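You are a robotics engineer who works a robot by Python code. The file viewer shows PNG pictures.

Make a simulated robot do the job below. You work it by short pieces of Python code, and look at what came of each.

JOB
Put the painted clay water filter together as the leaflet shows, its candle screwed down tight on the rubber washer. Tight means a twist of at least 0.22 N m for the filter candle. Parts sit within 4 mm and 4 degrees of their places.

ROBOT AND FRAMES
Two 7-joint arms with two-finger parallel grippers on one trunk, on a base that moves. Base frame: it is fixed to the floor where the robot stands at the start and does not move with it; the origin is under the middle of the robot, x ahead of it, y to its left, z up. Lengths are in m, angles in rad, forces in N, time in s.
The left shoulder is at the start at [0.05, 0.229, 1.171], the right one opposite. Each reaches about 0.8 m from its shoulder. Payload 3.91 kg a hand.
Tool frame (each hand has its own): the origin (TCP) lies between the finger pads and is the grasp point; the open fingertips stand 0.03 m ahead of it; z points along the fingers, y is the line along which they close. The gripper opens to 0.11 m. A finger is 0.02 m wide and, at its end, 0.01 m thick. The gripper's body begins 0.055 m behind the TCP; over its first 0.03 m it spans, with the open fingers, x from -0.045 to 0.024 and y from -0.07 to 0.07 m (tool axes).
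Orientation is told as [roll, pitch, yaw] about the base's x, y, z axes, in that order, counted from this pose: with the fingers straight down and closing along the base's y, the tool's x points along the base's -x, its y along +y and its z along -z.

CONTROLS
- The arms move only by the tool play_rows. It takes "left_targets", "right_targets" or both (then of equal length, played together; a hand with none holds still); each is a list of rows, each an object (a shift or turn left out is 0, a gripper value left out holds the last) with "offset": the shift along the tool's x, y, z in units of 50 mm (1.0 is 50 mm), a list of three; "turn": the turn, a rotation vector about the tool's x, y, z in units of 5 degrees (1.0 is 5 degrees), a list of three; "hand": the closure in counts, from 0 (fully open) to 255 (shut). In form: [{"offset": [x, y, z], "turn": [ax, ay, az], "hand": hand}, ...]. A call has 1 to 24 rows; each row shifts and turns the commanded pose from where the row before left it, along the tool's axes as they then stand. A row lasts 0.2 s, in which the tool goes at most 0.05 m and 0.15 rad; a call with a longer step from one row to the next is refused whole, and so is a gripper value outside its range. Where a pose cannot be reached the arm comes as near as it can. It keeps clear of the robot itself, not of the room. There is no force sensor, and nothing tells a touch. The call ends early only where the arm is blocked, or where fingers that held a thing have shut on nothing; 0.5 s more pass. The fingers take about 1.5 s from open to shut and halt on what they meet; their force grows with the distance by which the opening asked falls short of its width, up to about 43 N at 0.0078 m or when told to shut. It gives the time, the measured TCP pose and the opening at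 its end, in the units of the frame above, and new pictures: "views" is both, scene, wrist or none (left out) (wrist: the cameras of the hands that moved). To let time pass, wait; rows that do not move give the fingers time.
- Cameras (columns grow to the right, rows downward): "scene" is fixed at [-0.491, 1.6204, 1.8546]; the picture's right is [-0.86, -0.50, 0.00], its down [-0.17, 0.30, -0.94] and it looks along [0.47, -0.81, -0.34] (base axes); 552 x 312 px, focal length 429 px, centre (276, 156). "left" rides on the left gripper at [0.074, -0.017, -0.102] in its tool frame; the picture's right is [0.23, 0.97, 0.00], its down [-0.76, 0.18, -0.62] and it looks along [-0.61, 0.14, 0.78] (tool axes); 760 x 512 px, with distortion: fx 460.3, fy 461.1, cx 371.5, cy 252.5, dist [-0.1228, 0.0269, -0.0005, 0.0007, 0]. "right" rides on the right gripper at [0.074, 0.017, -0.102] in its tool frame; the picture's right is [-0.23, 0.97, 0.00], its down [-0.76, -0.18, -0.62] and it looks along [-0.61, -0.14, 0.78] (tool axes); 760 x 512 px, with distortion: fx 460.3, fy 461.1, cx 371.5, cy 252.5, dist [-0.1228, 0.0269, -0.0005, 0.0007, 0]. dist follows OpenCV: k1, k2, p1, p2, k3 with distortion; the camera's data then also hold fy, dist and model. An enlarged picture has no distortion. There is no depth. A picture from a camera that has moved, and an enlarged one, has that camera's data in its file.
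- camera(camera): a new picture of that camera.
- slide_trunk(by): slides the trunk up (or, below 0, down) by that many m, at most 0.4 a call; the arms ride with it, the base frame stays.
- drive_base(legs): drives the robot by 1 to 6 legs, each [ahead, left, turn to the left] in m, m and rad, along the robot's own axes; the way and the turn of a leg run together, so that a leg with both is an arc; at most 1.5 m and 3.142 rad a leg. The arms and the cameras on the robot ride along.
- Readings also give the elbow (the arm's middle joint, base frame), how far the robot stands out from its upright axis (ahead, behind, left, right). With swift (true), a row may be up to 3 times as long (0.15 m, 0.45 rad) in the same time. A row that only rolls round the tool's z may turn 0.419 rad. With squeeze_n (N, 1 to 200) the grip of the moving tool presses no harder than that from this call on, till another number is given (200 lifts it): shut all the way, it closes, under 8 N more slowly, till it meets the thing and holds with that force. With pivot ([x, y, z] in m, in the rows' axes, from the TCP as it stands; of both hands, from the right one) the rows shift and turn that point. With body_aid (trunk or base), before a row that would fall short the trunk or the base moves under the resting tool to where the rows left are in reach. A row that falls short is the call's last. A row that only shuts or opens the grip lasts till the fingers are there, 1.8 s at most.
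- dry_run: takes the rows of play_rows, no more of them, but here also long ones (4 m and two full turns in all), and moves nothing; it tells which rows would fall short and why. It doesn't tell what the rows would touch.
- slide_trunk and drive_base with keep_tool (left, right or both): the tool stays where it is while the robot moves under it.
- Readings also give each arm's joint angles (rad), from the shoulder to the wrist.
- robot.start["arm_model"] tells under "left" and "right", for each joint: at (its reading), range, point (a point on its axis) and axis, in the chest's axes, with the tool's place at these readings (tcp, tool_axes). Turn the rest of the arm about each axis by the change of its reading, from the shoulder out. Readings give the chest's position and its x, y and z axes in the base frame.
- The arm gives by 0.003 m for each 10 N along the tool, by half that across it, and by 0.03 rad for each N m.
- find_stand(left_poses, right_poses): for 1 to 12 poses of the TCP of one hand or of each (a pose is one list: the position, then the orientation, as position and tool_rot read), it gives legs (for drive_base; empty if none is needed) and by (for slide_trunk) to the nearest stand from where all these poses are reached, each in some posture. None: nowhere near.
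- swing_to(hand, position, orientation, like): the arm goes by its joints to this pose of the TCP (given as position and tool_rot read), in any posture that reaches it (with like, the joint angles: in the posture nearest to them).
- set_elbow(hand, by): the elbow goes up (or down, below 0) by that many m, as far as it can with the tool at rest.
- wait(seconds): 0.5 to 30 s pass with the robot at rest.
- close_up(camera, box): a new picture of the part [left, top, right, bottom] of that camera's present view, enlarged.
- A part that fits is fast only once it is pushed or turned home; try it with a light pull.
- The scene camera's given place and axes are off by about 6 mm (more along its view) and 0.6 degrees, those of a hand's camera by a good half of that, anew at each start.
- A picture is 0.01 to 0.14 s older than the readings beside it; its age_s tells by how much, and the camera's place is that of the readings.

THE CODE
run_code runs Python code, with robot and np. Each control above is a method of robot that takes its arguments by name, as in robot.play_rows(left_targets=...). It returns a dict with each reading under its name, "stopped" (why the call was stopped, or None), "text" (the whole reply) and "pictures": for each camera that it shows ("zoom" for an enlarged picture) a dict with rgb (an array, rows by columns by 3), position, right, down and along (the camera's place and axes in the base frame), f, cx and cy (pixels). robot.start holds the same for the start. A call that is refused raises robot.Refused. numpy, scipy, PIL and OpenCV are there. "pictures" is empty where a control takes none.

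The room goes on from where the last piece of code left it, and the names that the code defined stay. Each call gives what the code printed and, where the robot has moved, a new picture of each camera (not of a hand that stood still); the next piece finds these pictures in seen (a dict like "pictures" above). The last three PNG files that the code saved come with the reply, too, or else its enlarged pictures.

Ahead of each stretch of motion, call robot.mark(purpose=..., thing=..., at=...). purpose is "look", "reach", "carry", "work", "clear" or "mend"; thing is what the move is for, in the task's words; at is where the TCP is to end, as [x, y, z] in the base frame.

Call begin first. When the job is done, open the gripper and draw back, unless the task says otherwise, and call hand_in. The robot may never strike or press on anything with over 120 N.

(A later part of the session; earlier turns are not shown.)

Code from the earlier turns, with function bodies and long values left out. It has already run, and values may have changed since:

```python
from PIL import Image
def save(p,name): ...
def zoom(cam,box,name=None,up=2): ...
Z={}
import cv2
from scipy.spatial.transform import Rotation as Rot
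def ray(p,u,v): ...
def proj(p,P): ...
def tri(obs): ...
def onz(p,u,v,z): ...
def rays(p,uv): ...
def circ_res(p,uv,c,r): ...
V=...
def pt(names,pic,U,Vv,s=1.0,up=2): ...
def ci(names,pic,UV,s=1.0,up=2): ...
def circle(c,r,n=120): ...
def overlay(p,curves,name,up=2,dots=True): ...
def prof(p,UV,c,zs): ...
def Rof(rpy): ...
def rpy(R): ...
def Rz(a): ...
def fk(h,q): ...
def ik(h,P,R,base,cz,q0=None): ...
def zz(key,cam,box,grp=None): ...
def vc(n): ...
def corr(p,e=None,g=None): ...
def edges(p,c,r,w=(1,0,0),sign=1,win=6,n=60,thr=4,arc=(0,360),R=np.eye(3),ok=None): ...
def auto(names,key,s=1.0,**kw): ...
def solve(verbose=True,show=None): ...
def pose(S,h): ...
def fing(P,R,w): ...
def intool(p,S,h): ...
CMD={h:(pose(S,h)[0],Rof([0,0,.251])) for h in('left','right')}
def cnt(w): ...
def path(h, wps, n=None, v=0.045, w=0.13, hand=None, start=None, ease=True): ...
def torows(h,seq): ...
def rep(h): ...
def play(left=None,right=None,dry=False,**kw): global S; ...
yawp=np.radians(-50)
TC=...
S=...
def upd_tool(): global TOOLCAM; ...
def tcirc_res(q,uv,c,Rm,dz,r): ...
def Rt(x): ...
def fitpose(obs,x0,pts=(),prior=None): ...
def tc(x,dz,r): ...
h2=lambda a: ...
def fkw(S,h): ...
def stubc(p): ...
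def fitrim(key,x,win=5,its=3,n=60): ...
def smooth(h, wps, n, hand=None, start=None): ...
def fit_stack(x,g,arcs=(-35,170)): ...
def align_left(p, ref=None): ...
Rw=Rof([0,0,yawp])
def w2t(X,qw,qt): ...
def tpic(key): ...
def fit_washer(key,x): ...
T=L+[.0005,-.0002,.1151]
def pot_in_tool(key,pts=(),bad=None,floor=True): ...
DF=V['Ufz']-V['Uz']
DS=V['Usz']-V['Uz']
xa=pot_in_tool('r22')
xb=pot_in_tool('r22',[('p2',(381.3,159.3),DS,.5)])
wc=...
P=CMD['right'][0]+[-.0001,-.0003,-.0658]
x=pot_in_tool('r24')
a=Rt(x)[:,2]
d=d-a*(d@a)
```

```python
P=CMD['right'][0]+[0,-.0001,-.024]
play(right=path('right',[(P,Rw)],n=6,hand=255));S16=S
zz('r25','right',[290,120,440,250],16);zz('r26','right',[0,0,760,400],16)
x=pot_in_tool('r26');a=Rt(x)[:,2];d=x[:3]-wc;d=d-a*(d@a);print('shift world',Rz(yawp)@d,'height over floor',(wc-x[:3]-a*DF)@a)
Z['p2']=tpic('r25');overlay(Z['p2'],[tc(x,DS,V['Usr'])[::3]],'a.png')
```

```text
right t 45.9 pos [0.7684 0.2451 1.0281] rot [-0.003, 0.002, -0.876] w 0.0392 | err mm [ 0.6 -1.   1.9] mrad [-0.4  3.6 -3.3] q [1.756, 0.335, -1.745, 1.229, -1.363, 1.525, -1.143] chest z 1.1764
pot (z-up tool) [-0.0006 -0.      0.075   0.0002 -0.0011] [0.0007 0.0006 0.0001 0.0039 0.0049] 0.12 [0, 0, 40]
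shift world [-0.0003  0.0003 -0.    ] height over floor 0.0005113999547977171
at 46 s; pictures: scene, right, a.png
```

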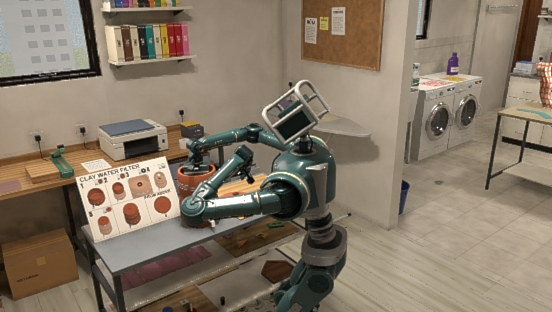

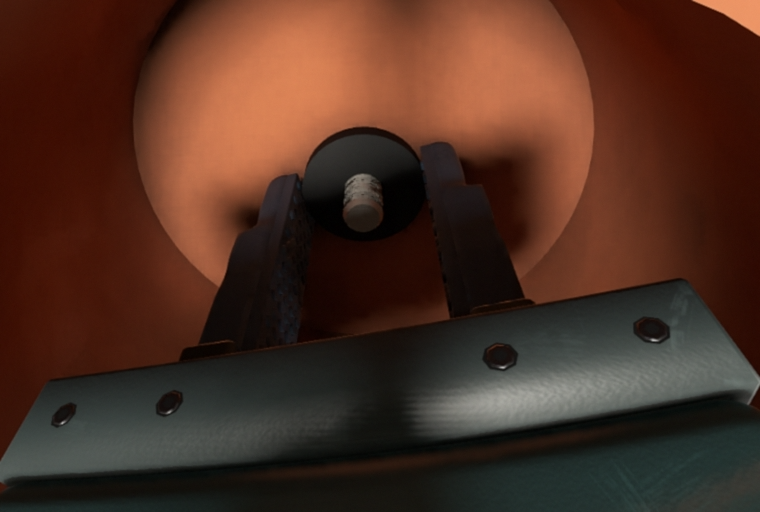

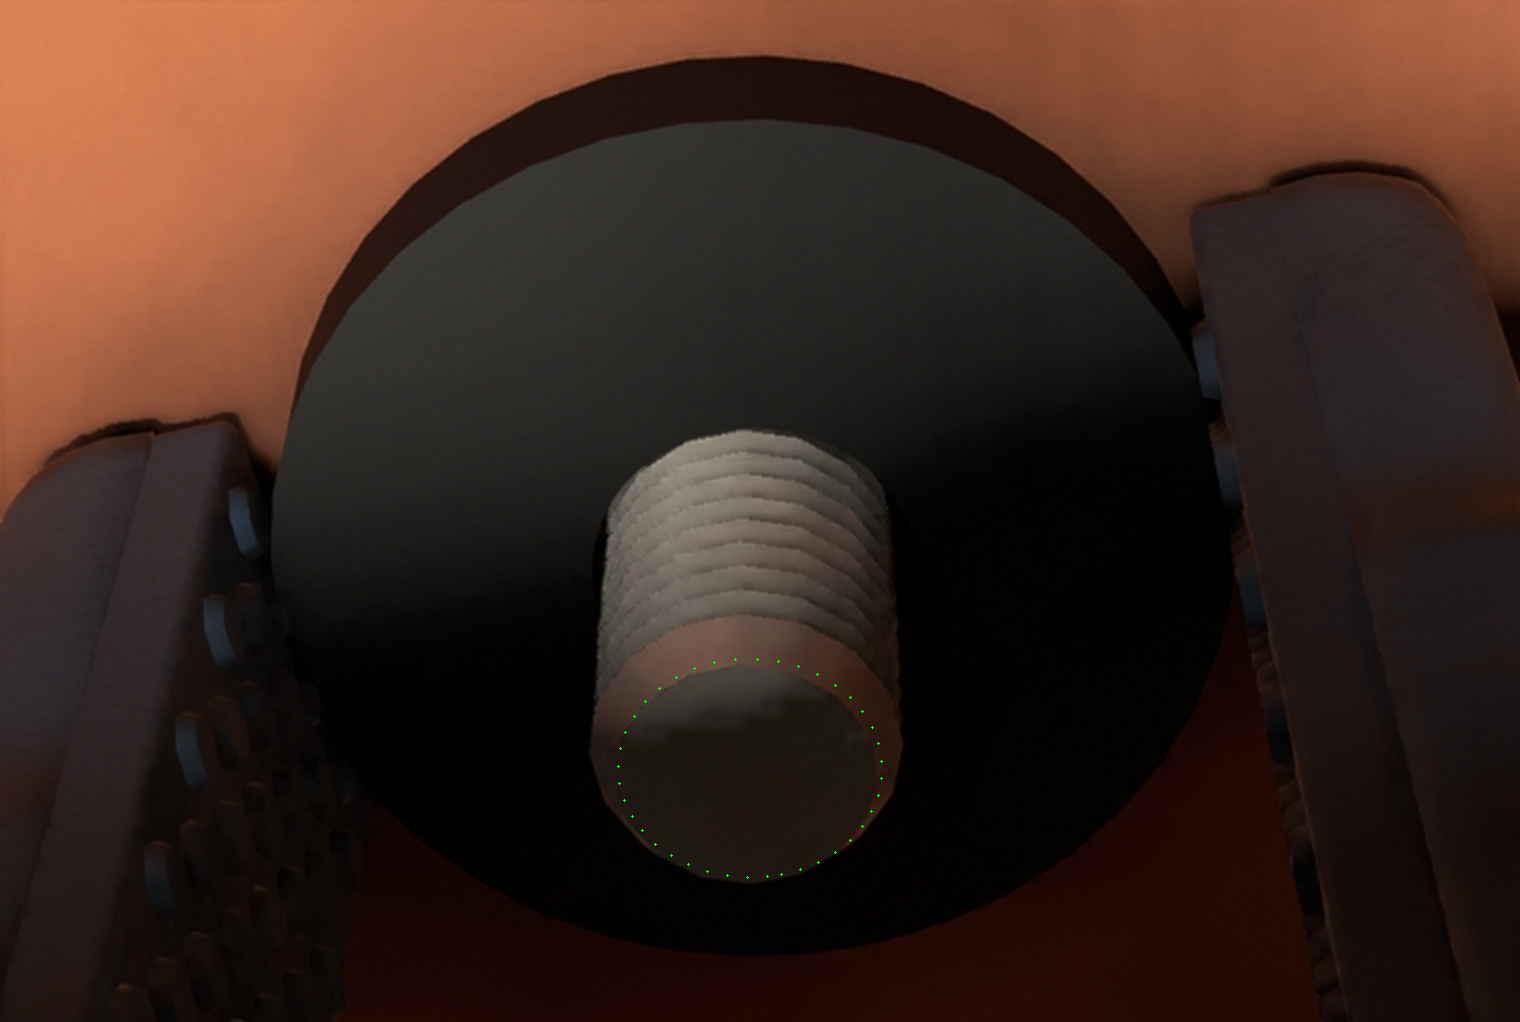

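```python
C=np.array([V['Cx'],V['Cy'],V['zb']])
def candle_curves(c,H,r=.0258,rf=.012):
    return [circle(c+[0,0,H-rf+rf*np.sin(a)],r-rf+rf*np.cos(a),60) for a in np.radians([0,30,60,90])]
overlay(Z['s4'],candle_curves(C,.095),'b.png')
P=CMD['right'][0];AX=P[:2].copy()
robot.mark(purpose='clear',thing='rubber washer',at=[P[0],P[1],1.12])
play(right=[(P+[0,0,-.0004],Rw,cnt(.052))]*2+path('right',[([P[0],P[1],1.12],Rw)],hand=cnt(.06)));S17=S
zz('r27','right',[270,30,460,190],17);overlay(Z['r27'],[circle(T+[0,0,DF+.0057],V['Wro'],60)],'c.png')
Rc=Rof([0,0,.3])
robot.mark(purpose='reach',thing='filter candle',at=(C+[0,0,.083]).tolist())
play(right=path('right',[([P[0]-.002,P[1]-.005,1.155],Rof([0,0,yawp+.1])),([.715,.11,1.16],Rof([0,0,-.4])),(C+[.008,.02,.21],Rof([0,0,.2])),(C+[0,0,.155],Rc)],hand=cnt(.075)));S18=S
zz('r28','right',[230,20,500,280],18);TC['right'].append(intool(Z['r28'],S,'right'))
overlay(Z['r28'],candle_curves(C,.095)+[vc(('Cx','Cy','zb','Cr')),vc(('Cx','Cy','Cz1','Cr'))],'a.png')
```

```text
right t 47.9 pos [0.7678 0.2459 1.1221] rot [0.005, 0.001, -0.871] w 0.0596 | err mm [-0.  -0.2  2.1] mrad [ 4.  -3.2  1.7] q [1.888, 0.302, -1.67, 1.136, -1.292, 1.691, -1.182] chest z 1.1764
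right t 50.9 pos [ 0.6098 -0.1122  1.0007] rot [0.004, 0.002, 0.3] w 0.0747 | err mm [-0.   1.4 -1.1] mrad [ 3.2  3.1 -0. ] q [1.752, 1.662, -1.684, 2.199, -1.541, 1.632, -2.653] chest z 1.176
at 51 s; pictures: scene, right, b.png, c.png, a.png
```

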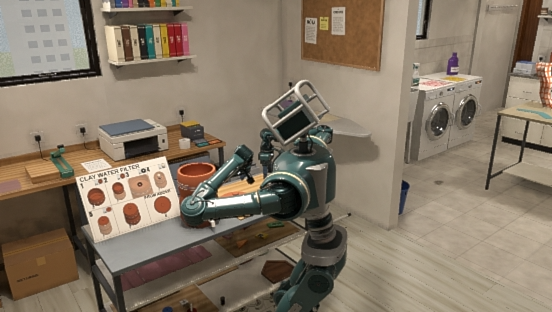

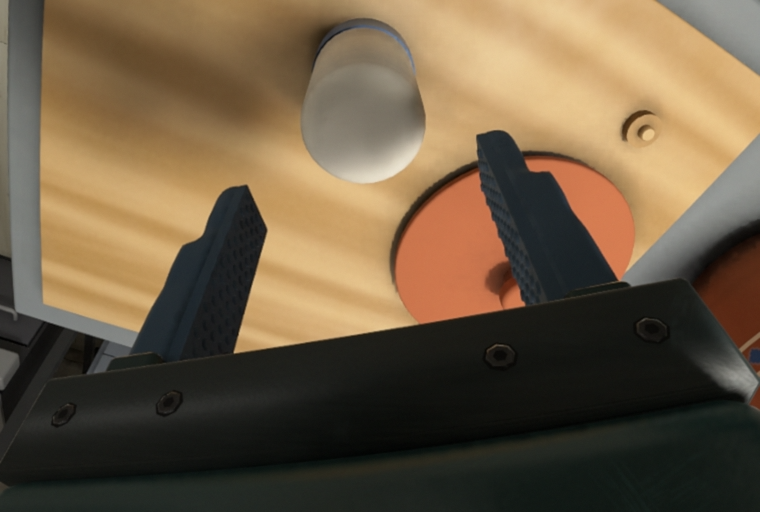

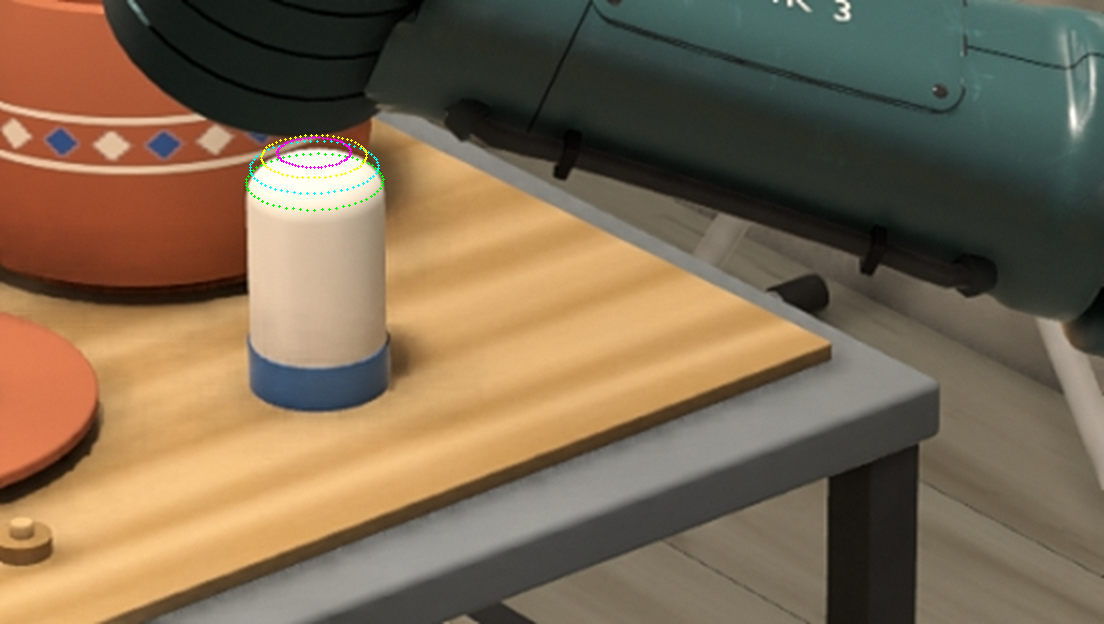

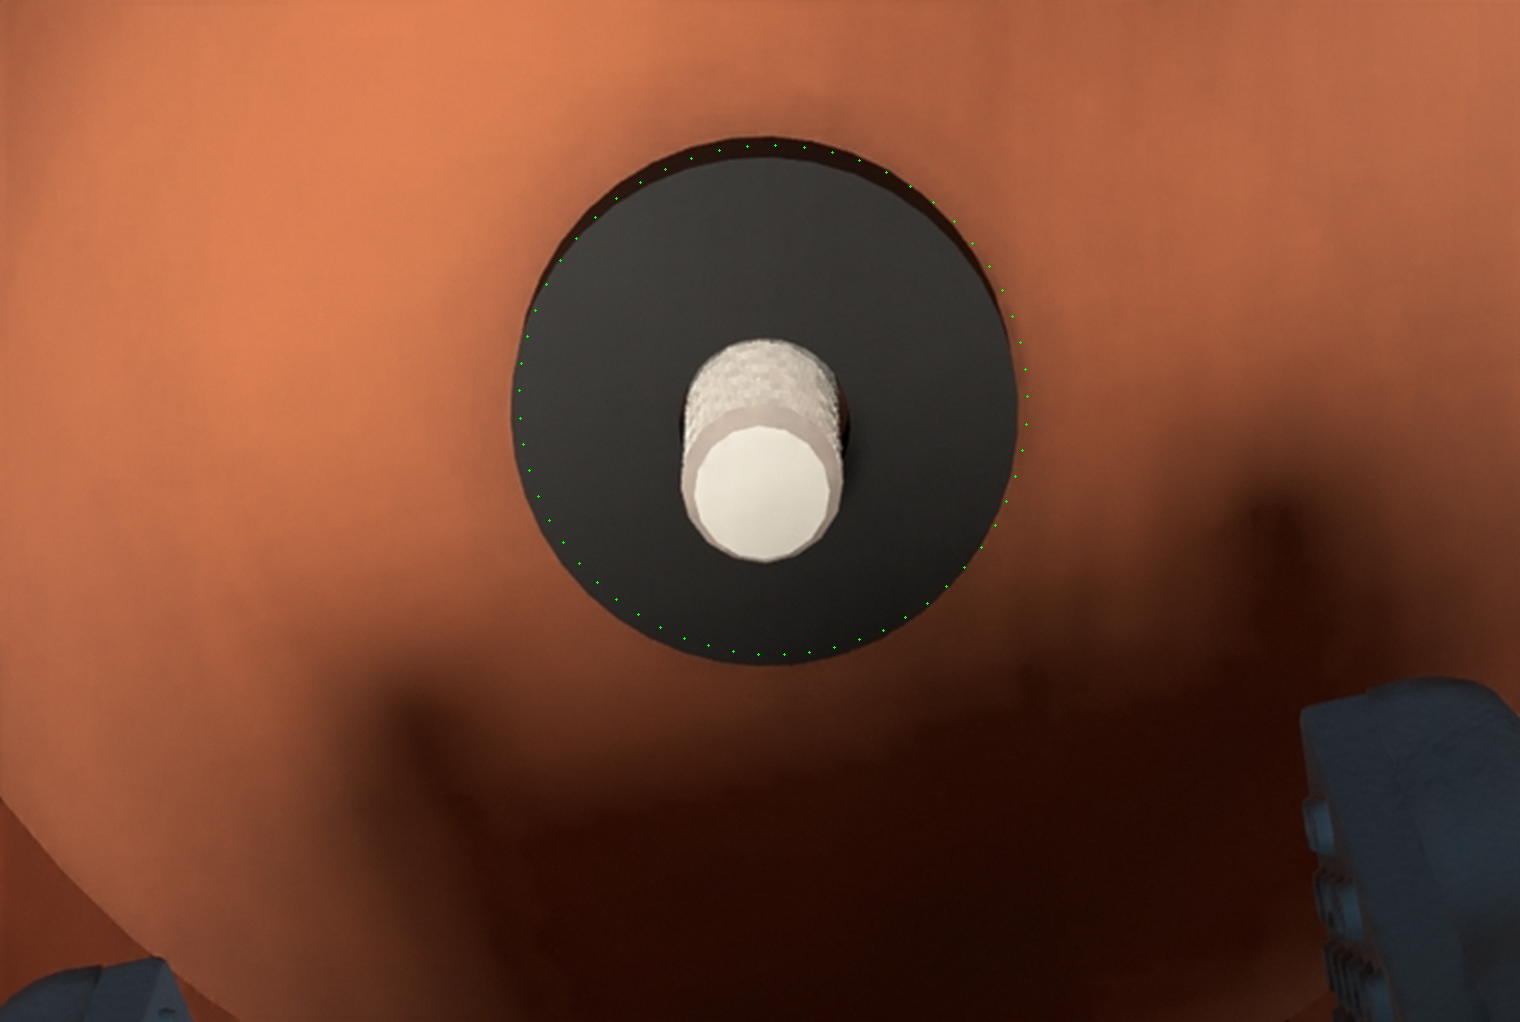

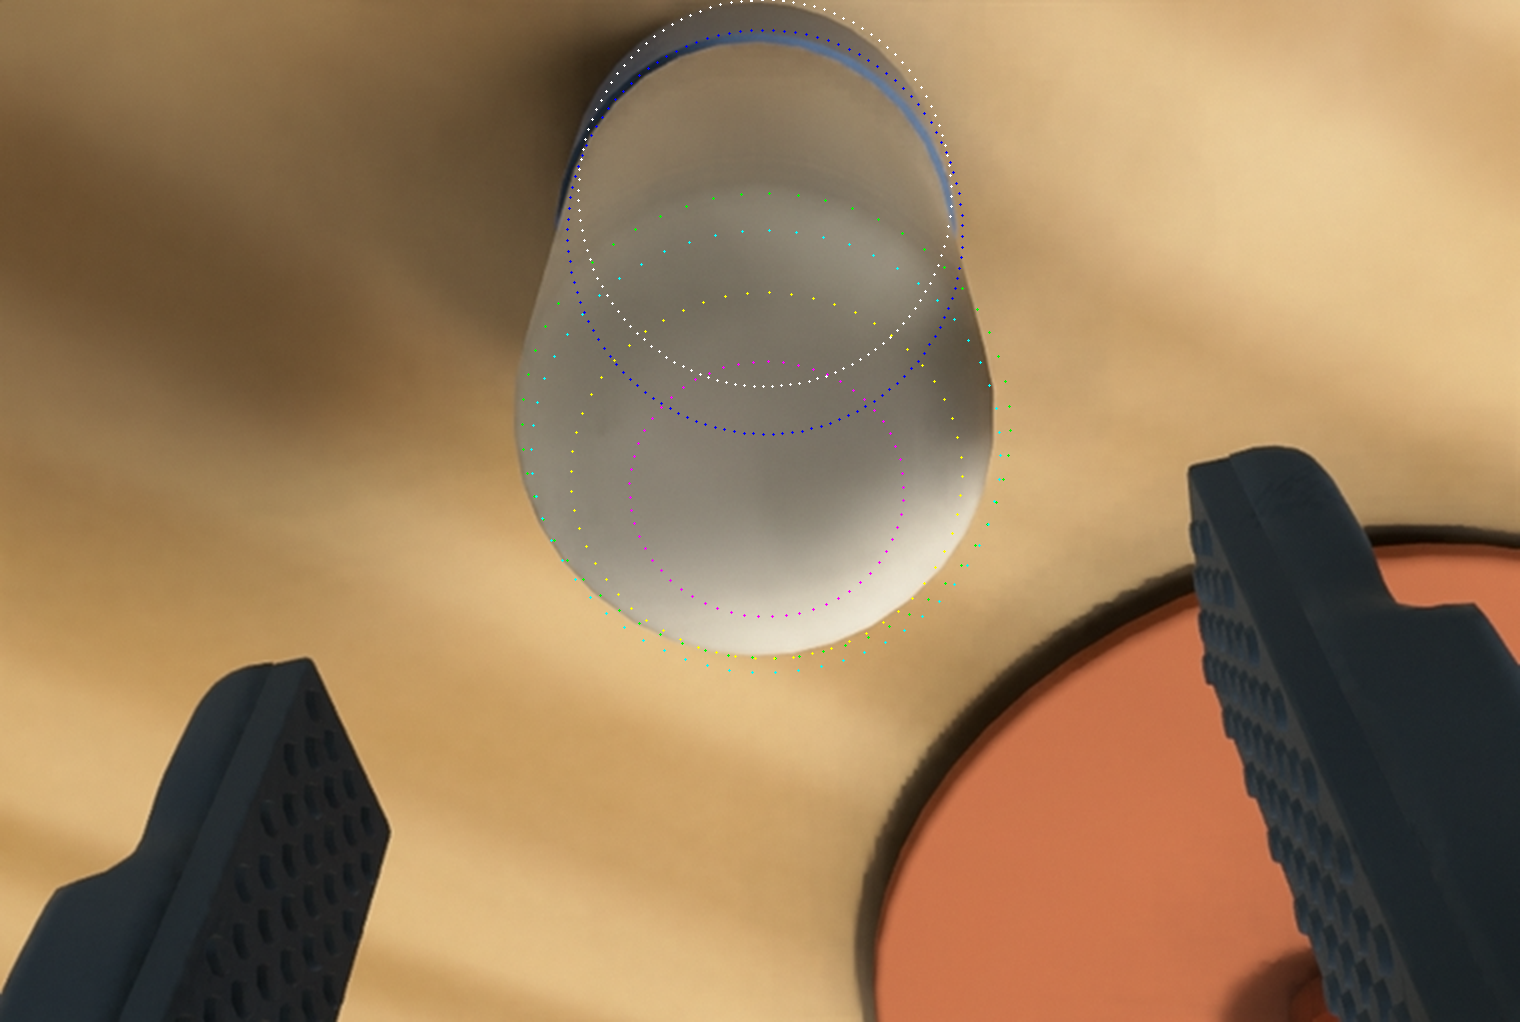

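```python
zz('r29','right',[280,0,450,110],18);zz('r30','right',[560,70,720,200],18)
CB=('Cx','Cy','zb','Cr');CT=('Cx','Cy','Cz1','Cr');V.setdefault('Cri',.0258);CN=('Cx','Cy','Cz1','Cri')
ca=np.degrees(np.arctan2(*(corr(Z['r29'])['position']-C)[[1,0]]))
auto(CN,'r28',w=(1,0,-1),sign=-1,win=8,arc=(ca-65,ca+65),n=20,thr=3)
auto(CB,'r29',w=(1,0,-1),sign=1,win=14,arc=(ca-60,ca+25),n=20,thr=2)
pc=proj(corr(Z['r30']),[V['pegx'],V['pegy'],V['pegz']])[0];print(pc*2)
overlay(Z['r29'],[vc(CB),vc(CN)],'a.png');overlay(Z['r30'],[[[V['pegx'],V['pegy'],V['pegz']]]],'b.png',up=1)
```

```text
Cri r28 20 20 [ 0.9 -1.3  0.3] 0.18
Cr r29 20 20 [ 0.8 -1.3  0.4] 0.25
[800.9679 518.3637]
at 51 s; pictures: a.png, b.png
```

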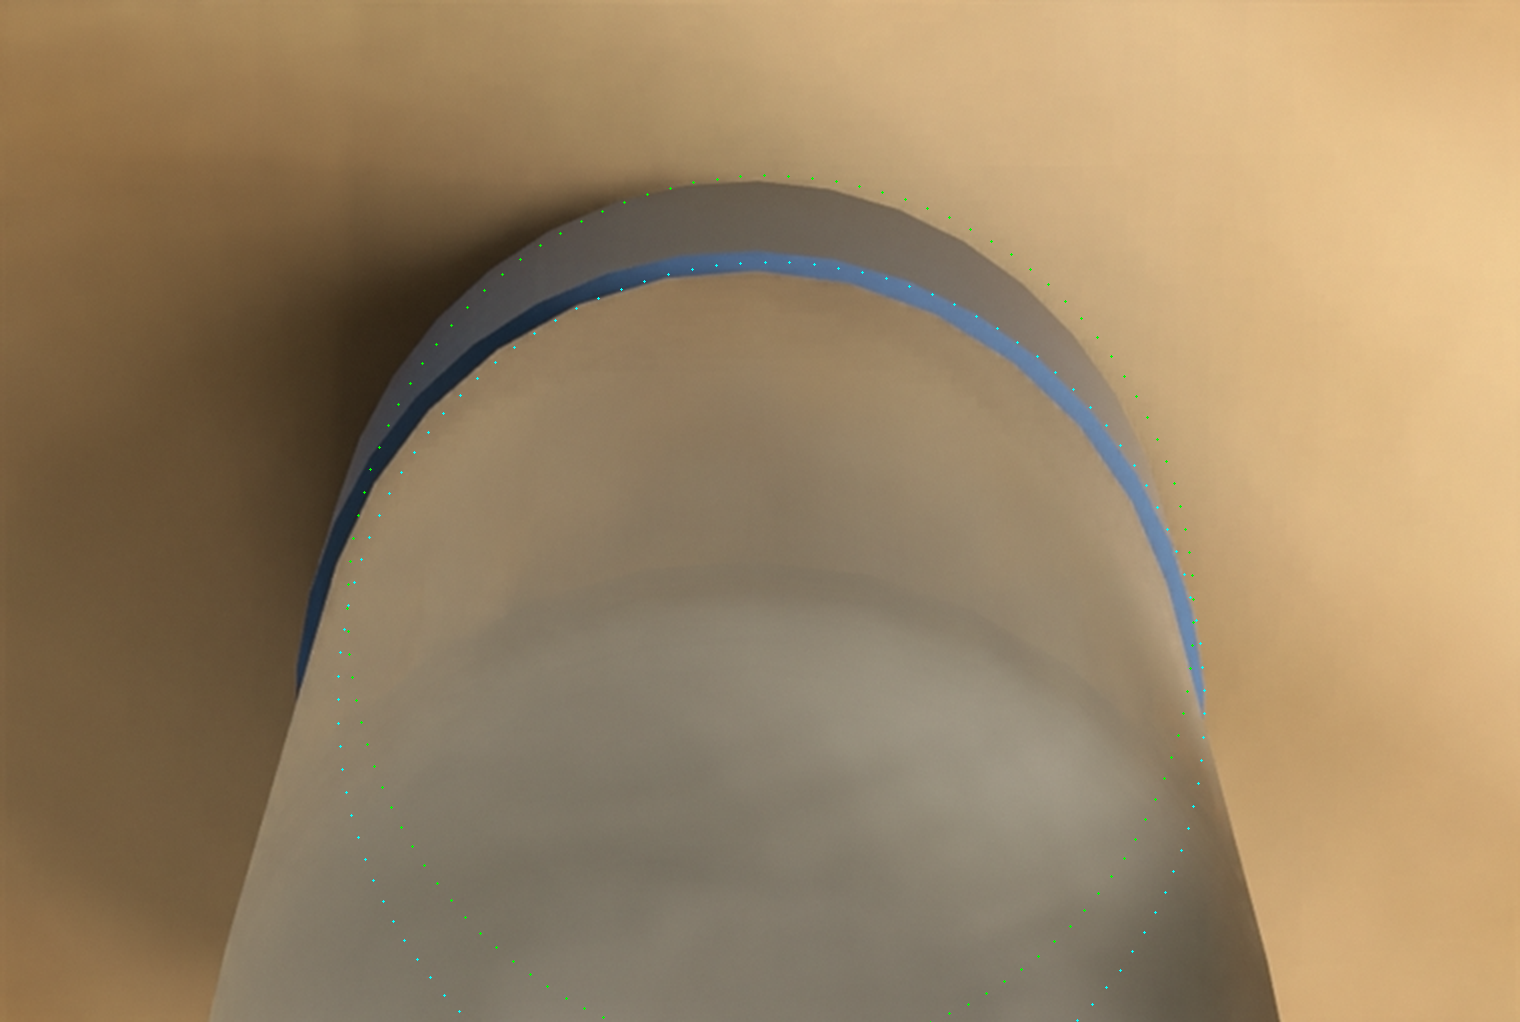

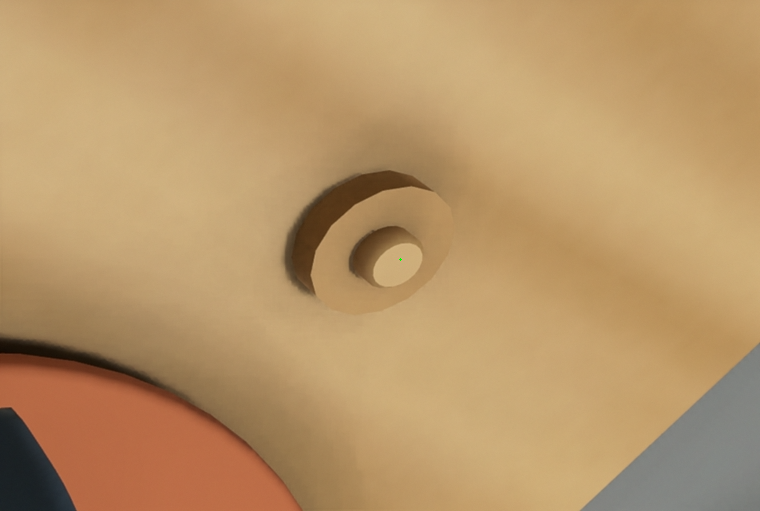

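```python
pt(('pegx','pegy','pegz'),'r30',398,265,up=1,s=1.5);upd_tool();solve(show='CzDK')
C=np.array([V['Cx'],V['Cy'],V['zb']]);ct=w2t(C+[0,0,.06],corr(Z['r28']),corr(Z['tf3']))
Ra=pose(S,'right')[1];Cc=CMD['right'][0]+Ra@ct;print('candle in tool',ct,'cmd',Cc,C)
Gc=np.r_[(Cc[:2]*2+C[:2])/3,C[2]+.078]
assert np.linalg.norm(Gc[:2]-[.61,-.114])<.003
robot.mark(purpose='reach',thing='filter candle',at=Gc.tolist())
play(right=path('right',[(Gc,Rc)],n=5,hand=cnt(.068))+[(Gc,Rc,255)]*3,squeeze_n=25);S19=S
zz('r31','right',[250,30,480,300],19)
CH=V['Cz1']-V['zb']
def fit_candle(key,x,prior):
    Z['c']=tpic(key);ca=np.degrees(np.arctan2(*Z['c']['position'][[1,0]]))
    for win in(8,4,3):
        o=[('c',edges(Z['c'],x[:3]+Rt(x)[:,2]*CH,V['Cri'],w=(1,0,-1),sign=-1,win=win,arc=(ca-68,ca+68),n=40,R=Rt(x),thr=1.5),CH,V['Cri'],.5),
           ('c',edges(Z['c'],x[:3],V['Cr'],w=(1,0,-1),sign=1,win=win,arc=(ca-68,ca+68),n=40,R=Rt(x),thr=1.5),0,V['Cr'],.5)]
        x,sd,m=fitpose(o,x,prior=prior)
    print('candle base (z-up tool)',x,sd,round(m,2),[len(a[1]) for a in o]);return x
xc=fit_candle('r31',np.array([0,0,-.0775,0,0]),[.003,.003,.0005,.002,.002])
overlay(Z['c'],[tc(xc,0,V['Cr']),tc(xc,CH,V['Cri'])]+candle_curves(xc[:3],.09,V['Cri']),'a.png')
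```

```text
{'position': array([ 0.072 ,  0.0164, -0.1028]), 'along': array([-0.6069, -0.1411,  0.7822]), 'down': array([-0.7616, -0.1781, -0.6231]), 'right': array([-0.2272,  0.9739, -0.0007])}
cost 57.9 1231
{'scene': array([ 0.0002,  0.0049,  0.0072, -0.0073, -0.0154,  0.0061]), 'left': array([-0.0038, -0.    ,  0.0041, -0.    ,  0.0021,  0.008 ]), 'right': array([ 0.0018, -0.0033, -0.0019, -0.0036,  0.0049,  0.0041]), 'none': array([0., 0., 0., 0., 0., 0.])}
[0.0035 0.0027 0.0043 0.0011 0.0015 0.0013 0.0011 0.001  0.001  0.0015
 0.0019 0.0014 0.0003 0.0004 0.0008 0.0016 0.0014 0.001 ]
{'l2': array([-0.0002, -0.0004,  0.0002, -0.    ,  0.0004, -0.    ]), 'l9': array([-0.0008,  0.0006,  0.0002, -0.0007, -0.0009,  0.0003]), 'r0': array([ 0.0009, -0.0002, -0.0005, -0.0012,  0.0016,  0.    ]), 'r1': array([ 0.0005,  0.0004, -0.    ,  0.0011,  0.0003, -0.0003]), 'r12': array([-0.0004,  0.0005,  0.0001, -0.0003, -0.0002, -0.0001]), 'r18': array([ 0.0009, -0.0007,  0.0008,  0.0002,  0.0005, -0.0006]), 'r2': array([ 0.0002,  0.0006,  0.0006, -0.0006, -0.0001,  0.0002]), 'r9': array([-0.0003,  0.0005,  0.0002, -0.0006, -0.0004, -0.0001])}
Cr=0.0269(0.2), Cri=0.0259(0.2), Cx=0.6099(0.6), Cy=-0.1139(0.6), Cz1=0.8646(1.1), Dr=0.0860(0.3), Dx=0.7360(0.9), Dy=0.0022(0.7), Dz=0.8589(1.3), Kz=0.8913(1.6), zb=0.8467(1.1)
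big ('c1x', 'c1y', 'zb') scene None 1.7712857993694082
candle in tool [ 0.0008 -0.0007  0.0949] cmd [ 0.609  -0.1142  0.9069] [ 0.6099 -0.1139  0.8467]
right t 53.8 pos [ 0.6102 -0.1136  0.9263] rot [0.002, 0.002, 0.3] w 0.0508 | err mm [0.9 0.5 1.6] mrad [ 1.3  2.5 -0. ] q [1.588, 1.646, -1.806, 2.182, -1.696, 1.393, -2.646] chest z 1.176
candle base (z-up tool) [ 0.0007 -0.0002 -0.0782 -0.0042 -0.0042] [0.0001 0.     0.0003 0.0016 0.0014] 0.4 [40, 40]
at 54 s; pictures: scene, right, a.png
```

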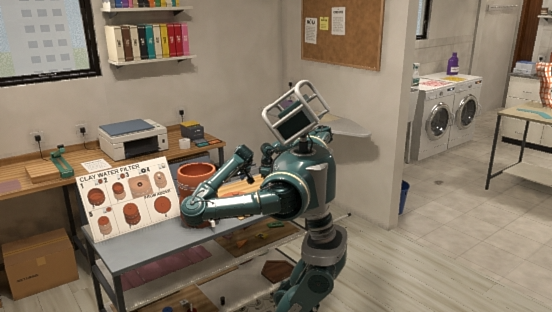

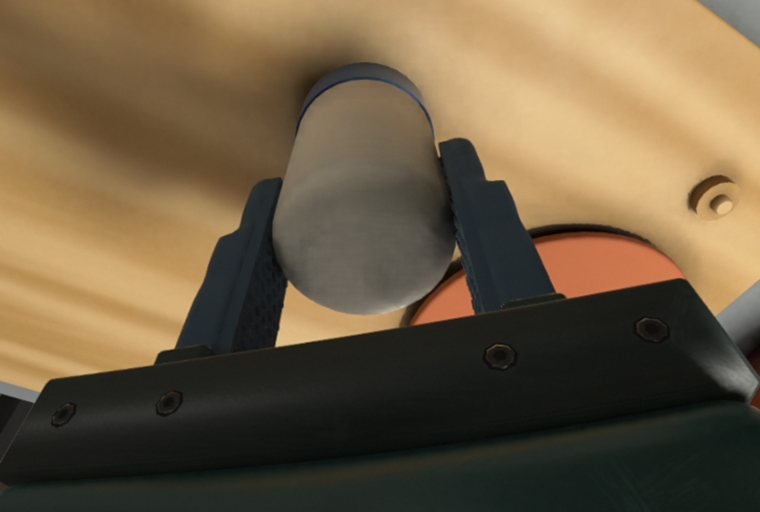

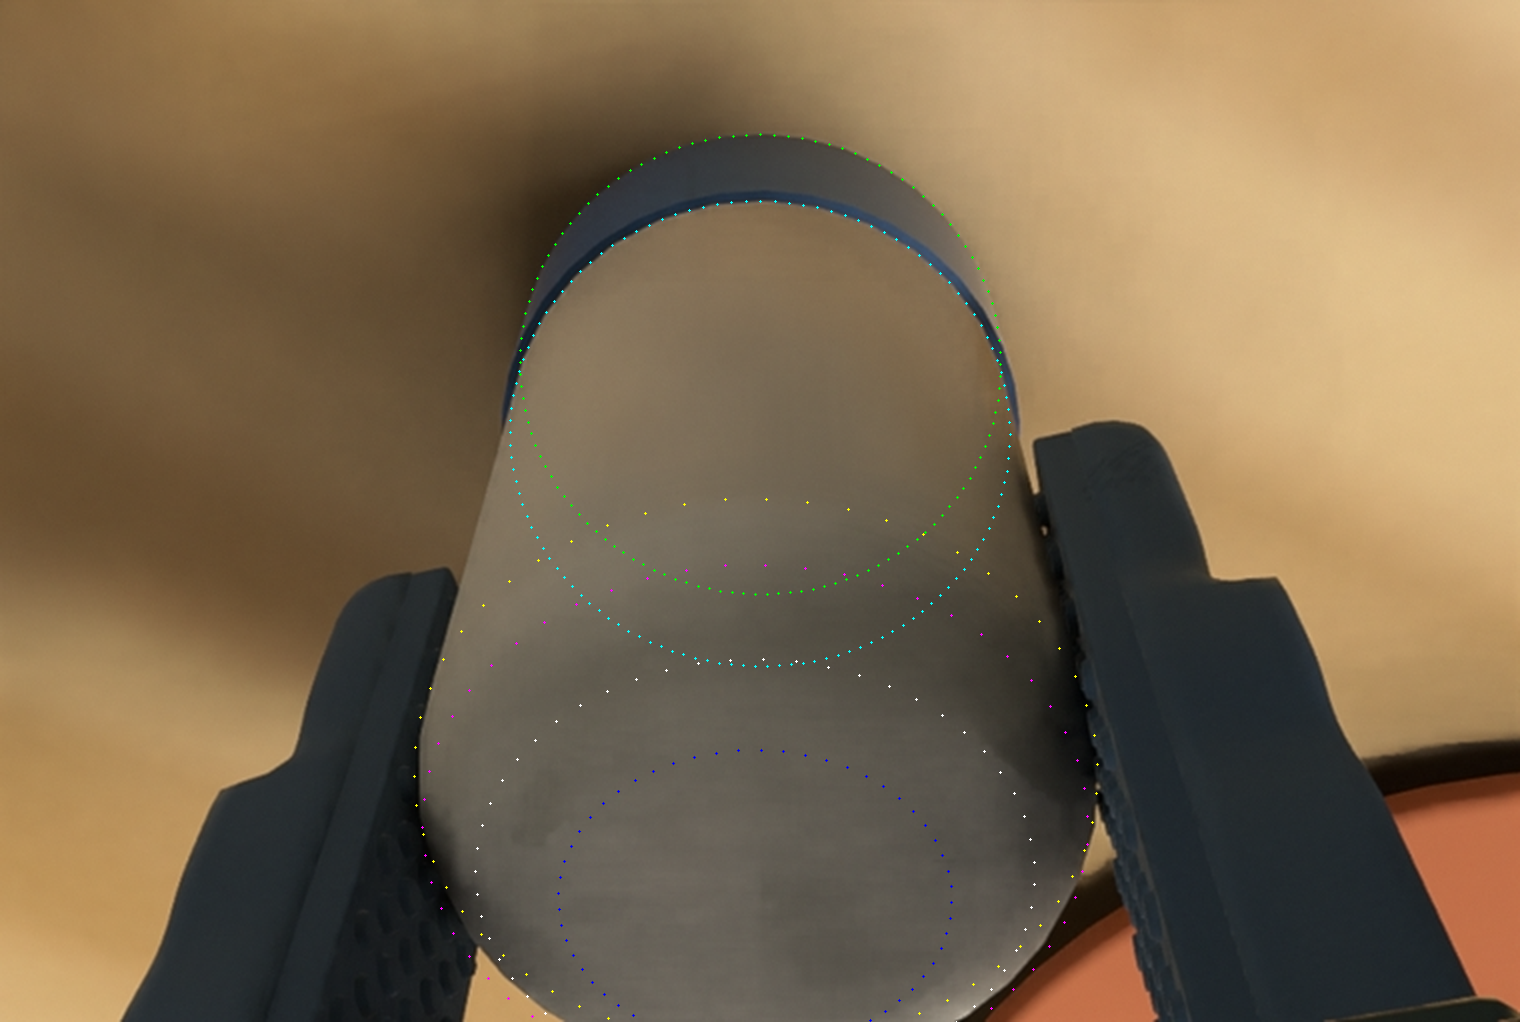

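```python
Y0=.75;Rs=Rof([0,0,Y0]);A=np.r_[AX-(Rz(Y0)@xc[:3])[:2],0]
seq=[(Gc+[0,0,.004],Rc,255)]+path('right',[(Gc+[0,0,.04],Rc),(Gc+[.05,.08,.17],Rof([0,0,.4])),([.73,.10,1.198],Rof([0,0,.6])),(A+[-.006,-.025,1.204],Rs),(A+[0,0,1.175],Rs),(A+[0,0,1.103],Rs)],v=.036,hand=255)
play(right=seq,dry=True)
robot.mark(purpose='carry',thing='filter candle',at=(A+[0,0,1.09]).tolist())
if 'every row is in reach' in robot.dry_run(right_targets=torows('right',seq[:24]))['text']:
    play(right=seq);S20=S
    zz('r32','right',[250,30,480,300],20);zz('r33','right',[0,0,760,400],20)
    xc2=fit_candle('r32',xc,[.003,.003,.0005,.002,.002]);x=pot_in_tool('r33')
    a=Rt(x)[:,2];d=x[:3]-xc2[:3];d=d-a*(d@a);print('shift world',Rz(Y0)@d,'height over stub',(xc2[:3]-x[:3]-a*DS)@a)
    overlay(Z['p'],[tc(x,0,V['Uri']),tc(x,DF,V['Ufr']),tc(xc2,0,V['Cr'])[::3]],'a.png')
```

```text
21 every row is in reach
right t 58.5 pos [0.7669 0.2454 1.1048] rot [0.005, 0.0, 0.747] w 0.0508 | err mm [-0.2 -0.4  1.8] mrad [ 3.7  3.4 -3. ] q [1.827, 0.312, -1.614, 1.159, -1.356, 1.702, -2.782] chest z 1.1762
candle base (z-up tool) [ 0.0006 -0.0002 -0.0782 -0.0053  0.0036] [0.0001 0.     0.0003 0.0019 0.002 ] 0.47 [40, 12]
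pot (z-up tool) [ 0.0012  0.0003 -0.0007 -0.004  -0.0035] [0.     0.     0.     0.0009 0.0015] 0.37 [73, 61, 17]
shift world [0.0004 0.0007 0.    ] height over stub 0.007975754766075453
at 58 s; pictures: scene, right, a.png
```

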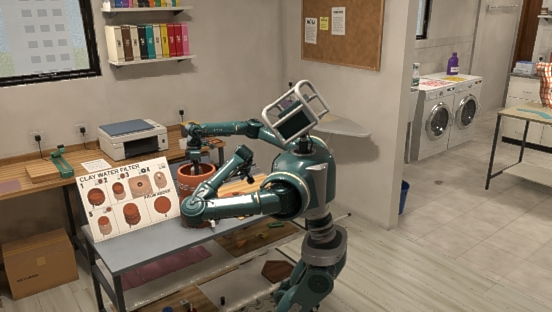

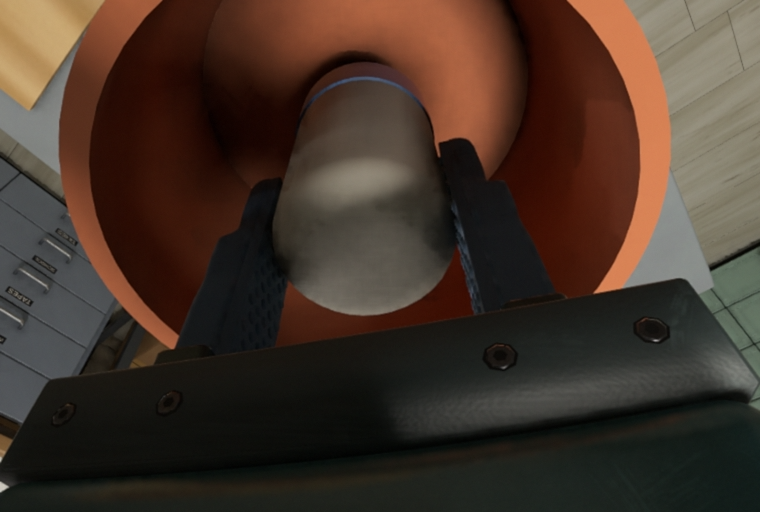

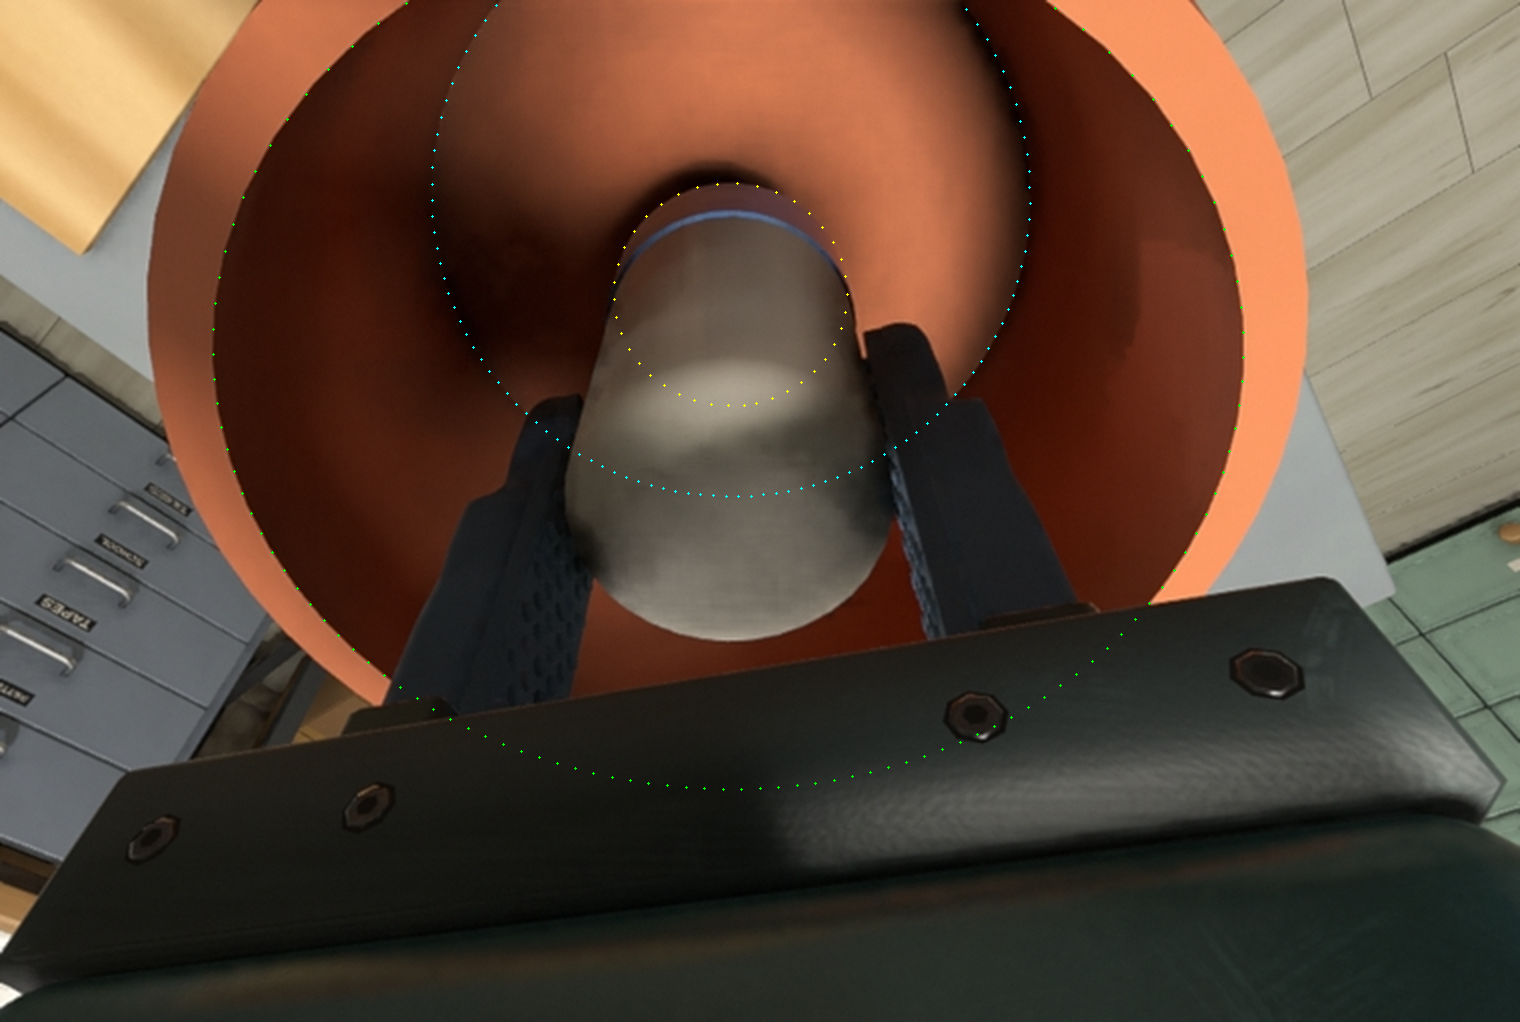

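```python
def diamonds(p,c,z,r):
    q=corr(p);im=p['rgb'].astype(float);m=(im[...,2]>1.35*im[...,0])&(im[...,2]>1.25*im[...,1])
    n,lab,st,ce=cv2.connectedComponentsWithStats(m.astype(np.uint8));out=[]
    for i in range(1,n):
        if st[i,4]<120: continue
        d=rays(q,ce[i]+.5)[0];o=q['position'];oc=o[:2]-c[:2];a=d[:2]@d[:2];b=oc@d[:2];D=b*b-a*(oc@oc-r*r)
        if D<0: continue
        X=o+d*(-b-np.sqrt(D))/a
        if abs(X[2]-z)<.004: out.append(np.degrees(np.arctan2(X[1]-c[1],X[0]-c[0]))%360)
    return np.round(sorted(out),2)
import io,contextlib
gno=[20];LOG=[]
def meas(show=False):
    global xc2,xp
    gno[0]+=1;g=gno[0]
    zz('rc','right',[250,30,480,300],g);zz('rp','right',[0,0,760,400],g);zz('lS','left',[240,40,580,340],g)
    Z[f'rc{g}']=Z['rc']
    with contextlib.redirect_stdout(io.StringIO()):
        xc2=fit_candle('rc',xc2,[.002,.002,.002,.003,.003]);xp=pot_in_tool('rp');align_left(Z['lS'])
    a=Rt(xp)[:,2];d=xp[:3]-xc2[:3];d=d-a*(d@a);yw=rpy(CMD['right'][1])[2]
    pf,rf=fkw(S,'right')
    print(g,'candle in tool',xc2,'rim z in tool %.4f'%xp[2],'pot tilt',xp[3:],'| shift',np.round(Rz(yw)@d*1000,2)[:2],'gap to washer mm %.2f'%(1000*((xc2[:3]-xp[:3]-a*DF)@a-.0057)))
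    print('   fk err',np.round((pf-CMD['right'][0])*1000,1),np.round(Rot.from_matrix(rf@CMD['right'][1].T).as_rotvec()*1000,1),'cmd z %.4f'%CMD['right'][0][2],'held back mm %.2f'%(1000*(-xp[2]-.0007+1.103-CMD['right'][0][2])),'diamonds',diamonds(Z['lS'],T,T[2]-.0535,.09))
    if show: overlay(Z['c'],[tc(xc2,0,V['Cr'])[::2],tc(xc2,CH,V['Cri'])[::2]],'a.png',up=1)
    else: Image.fromarray(Z['rc']['rgb']).resize((380,256)).save('a.png')
print(diamonds(Z['lS12'],T,T[2]-.0535,.09))
A=A+[.0004,.0007,0]
play(right=path('right',[(A+[0,0,1.098],Rs),(A+[0,0,1.092],Rs)],n=4,hand=255));meas()
```

```text
[131.74 157.4  183.08 208.9 ]
right t 59.6 pos [0.7689 0.2466 1.0931] rot [0.005, 0.002, 0.747] w 0.0508 | err mm [1.4 0.1 1.1] mrad [ 2.3  4.9 -3. ] q [1.81, 0.316, -1.621, 1.169, -1.367, 1.682, -2.779] chest z 1.1762
21 candle in tool [ 0.0006 -0.0003 -0.0784 -0.0068  0.0065] rim z in tool 0.0104 pot tilt [-0.0039 -0.0043] | shift [0.01 0.47] gap to washer mm 12.08
   fk err [ 0.2 -0.2 -4.5] [ 1.6  3.4 -2.1] cmd z 1.0920 held back mm -0.11 diamonds [131.75 157.44 183.14 209.04]
at 60 s; pictures: scene, right, a.png
```

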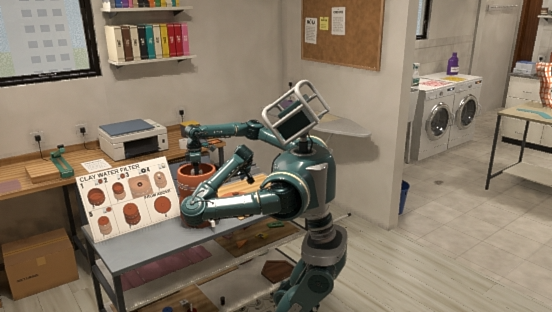

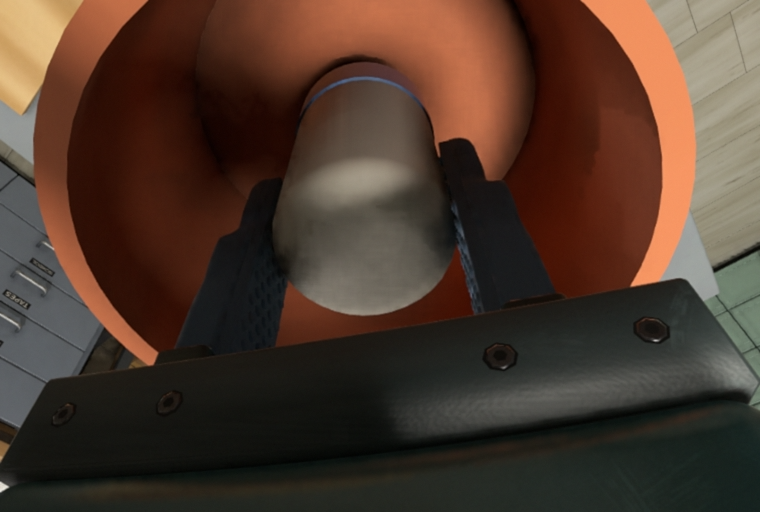

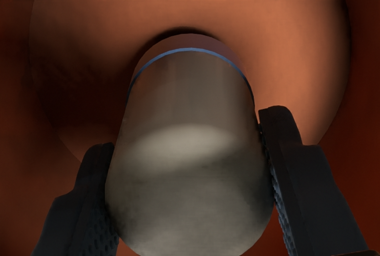

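```python
A=A+[0,.0002,0]
play(right=path('right',[(A+[0,0,1.088],Rs)],n=2,hand=255));meas()
```

```text
right t 60.2 pos [0.7679 0.2466 1.0889] rot [0.002, 0.004, 0.748] w 0.0508 | err mm [ 0.4 -0.1  0.9] mrad [-1.3  4.3 -2. ] q [1.803, 0.319, -1.623, 1.175, -1.372, 1.676, -2.777] chest z 1.1762
22 candle in tool [ 0.0006 -0.0003 -0.0783 -0.0089  0.0085] rim z in tool 0.0146 pot tilt [-0.0035 -0.0035] | shift [-0.2   0.56] gap to washer mm 7.99
   fk err [ 0.3 -0.9 -4.8] [ 0.4  3.3 -2.1] cmd z 1.0880 held back mm -0.25 diamonds [131.75 157.41 183.12 209.  ]
at 60 s; pictures: scene, right, a.png
```

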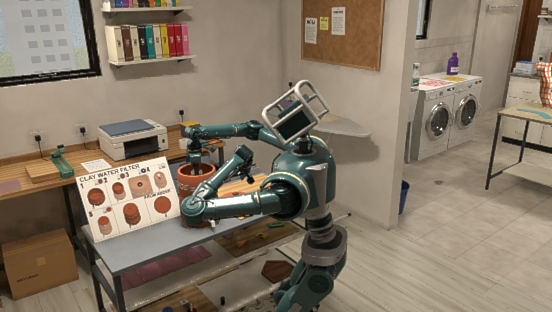

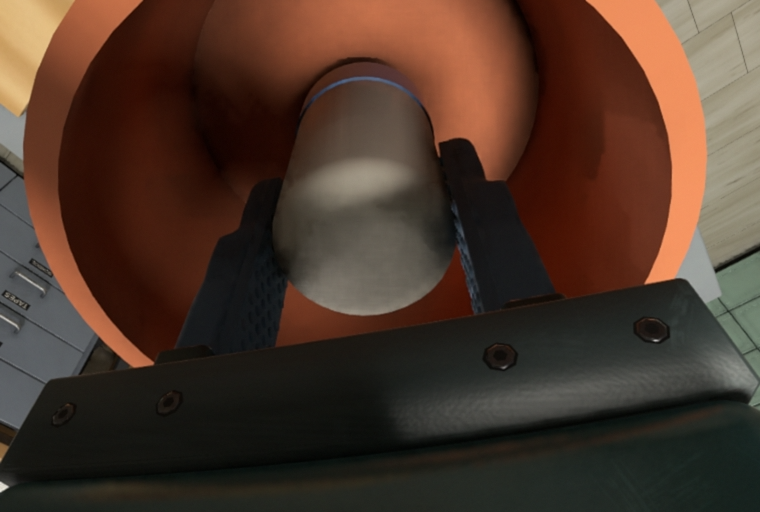

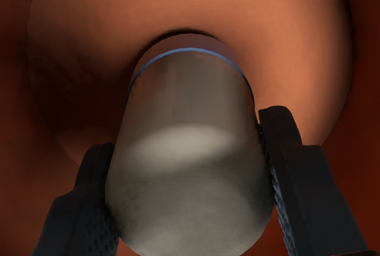

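```python
A=A+[-.0001,.0002,0]
play(right=path('right',[(A+[0,0,1.083],Rs)],n=3,hand=255));meas()
```

```text
right t 60.9 pos [0.766  0.2466 1.0875] rot [0.001, 0.003, 0.746] w 0.0508 | err mm [-1.4 -0.3  4.5] mrad [-1.3  2.9 -4. ] q [1.799, 0.318, -1.625, 1.178, -1.374, 1.672, -2.773] chest z 1.1763
23 candle in tool [-0.0004 -0.0014 -0.0827 -0.0409  0.0996] rim z in tool 0.0166 pot tilt [-0.0025 -0.0035] | shift [0.48 1.99] gap to washer mm 1.65
   fk err [-0.1 -0.3 -2.6] [-0.7  3.7 -2.9] cmd z 1.0830 held back mm 2.75 diamonds [131.37 157.08 182.74 208.37]
at 61 s; pictures: scene, a.png
```

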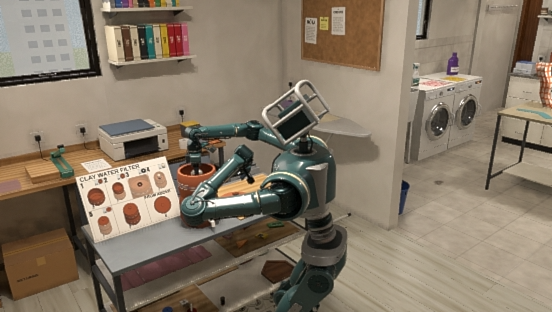

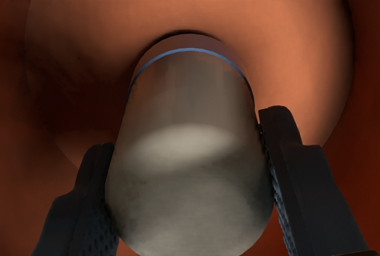

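```python
def fit_candle(key,x,prior=None):
    Z['c']=tpic(key);ca=np.degrees(np.arctan2(*Z['c']['position'][[1,0]]));x=np.r_[x[:3],-.003,0]
    for win in(6,4,3):
        o=[('c',edges(Z['c'],x[:3]+Rt(x)[:,2]*CH,V['Cri'],w=(1,0,-1),sign=-1,win=win,arc=(ca-68,ca+68),n=60,R=Rt(x),thr=1.5),CH,V['Cri'],.5)]
        x,sd,m=fitpose(o,x,prior=[.003,.003,.003,1e-4,1e-4])
    return x
for k in('r31','r32','rc21','rc22','rc23'): xc2=fit_candle(k,xc);print(k,xc2)
PIV=np.array([.0006,-.0002,0]);YAW=[Y0]
AXc=A+Rz(Y0)@PIV;print(AXc)
def turn(to,z,hand=255,step=.3,n=None,**kw):
    y0=YAW[0];z0=CMD['right'][0][2]
    for st in(step,.14):
        m=n or max(1,int(np.ceil(abs(to-y0)/st+1)));k=np.arange(m);w=np.minimum(1,np.minimum((k+1)/2,(m-k)/2));c=np.cumsum(w)/w.sum()
        seq=[(AXc-Rz(y0+(to-y0)*u)@PIV+[0,0,z0+(z-z0)*u],Rof([0,0,y0+(to-y0)*u]),hand) for u in c]
        try: ok=play(right=seq,**kw)
        except robot.Refused as e: print('refused',e);continue
        YAW[0]=to;return ok
robot.mark(purpose='work',thing='filter candle, screwed down on the rubber washer',at=(A+[0,0,1.08]).tolist())
turn(Y0-2.8,1.0828);meas()
```

```text
r31 [ 0.0006 -0.0002 -0.0782 -0.003  -0.    ]
r32 [ 0.0007 -0.0002 -0.0781 -0.003   0.    ]
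rc21 [ 0.0007 -0.0002 -0.0781 -0.003   0.    ]
rc22 [ 0.0007 -0.0002 -0.0781 -0.003   0.    ]
rc23 [ 0.0007 -0.0001 -0.0779 -0.003   0.    ]
[0.768  0.2471 0.    ]
right t 63.5 pos [0.7679 0.2466 1.087 ] rot [0.002, 0.001, -2.05] w 0.0508 | err mm [-0.6 -1.   4.2] mrad [-0.  -2.2 -0. ] q [1.908, 0.302, -1.819, 1.18, -1.222, 1.564, -0.003] chest z 1.1759
24 candle in tool [ 0.0008 -0.0001 -0.0781 -0.003  -0.    ] rim z in tool 0.0173 pot tilt [-0.0024 -0.0033] | shift [-0.33 -0.35] gap to washer mm 5.38
   fk err [-0.6 -0.5 -2.5] [-0.2 -2.5 -0.2] cmd z 1.0828 held back mm 2.17 diamonds [131.24 156.99 182.61 208.12]
at 63 s; pictures: scene, right, a.png
```

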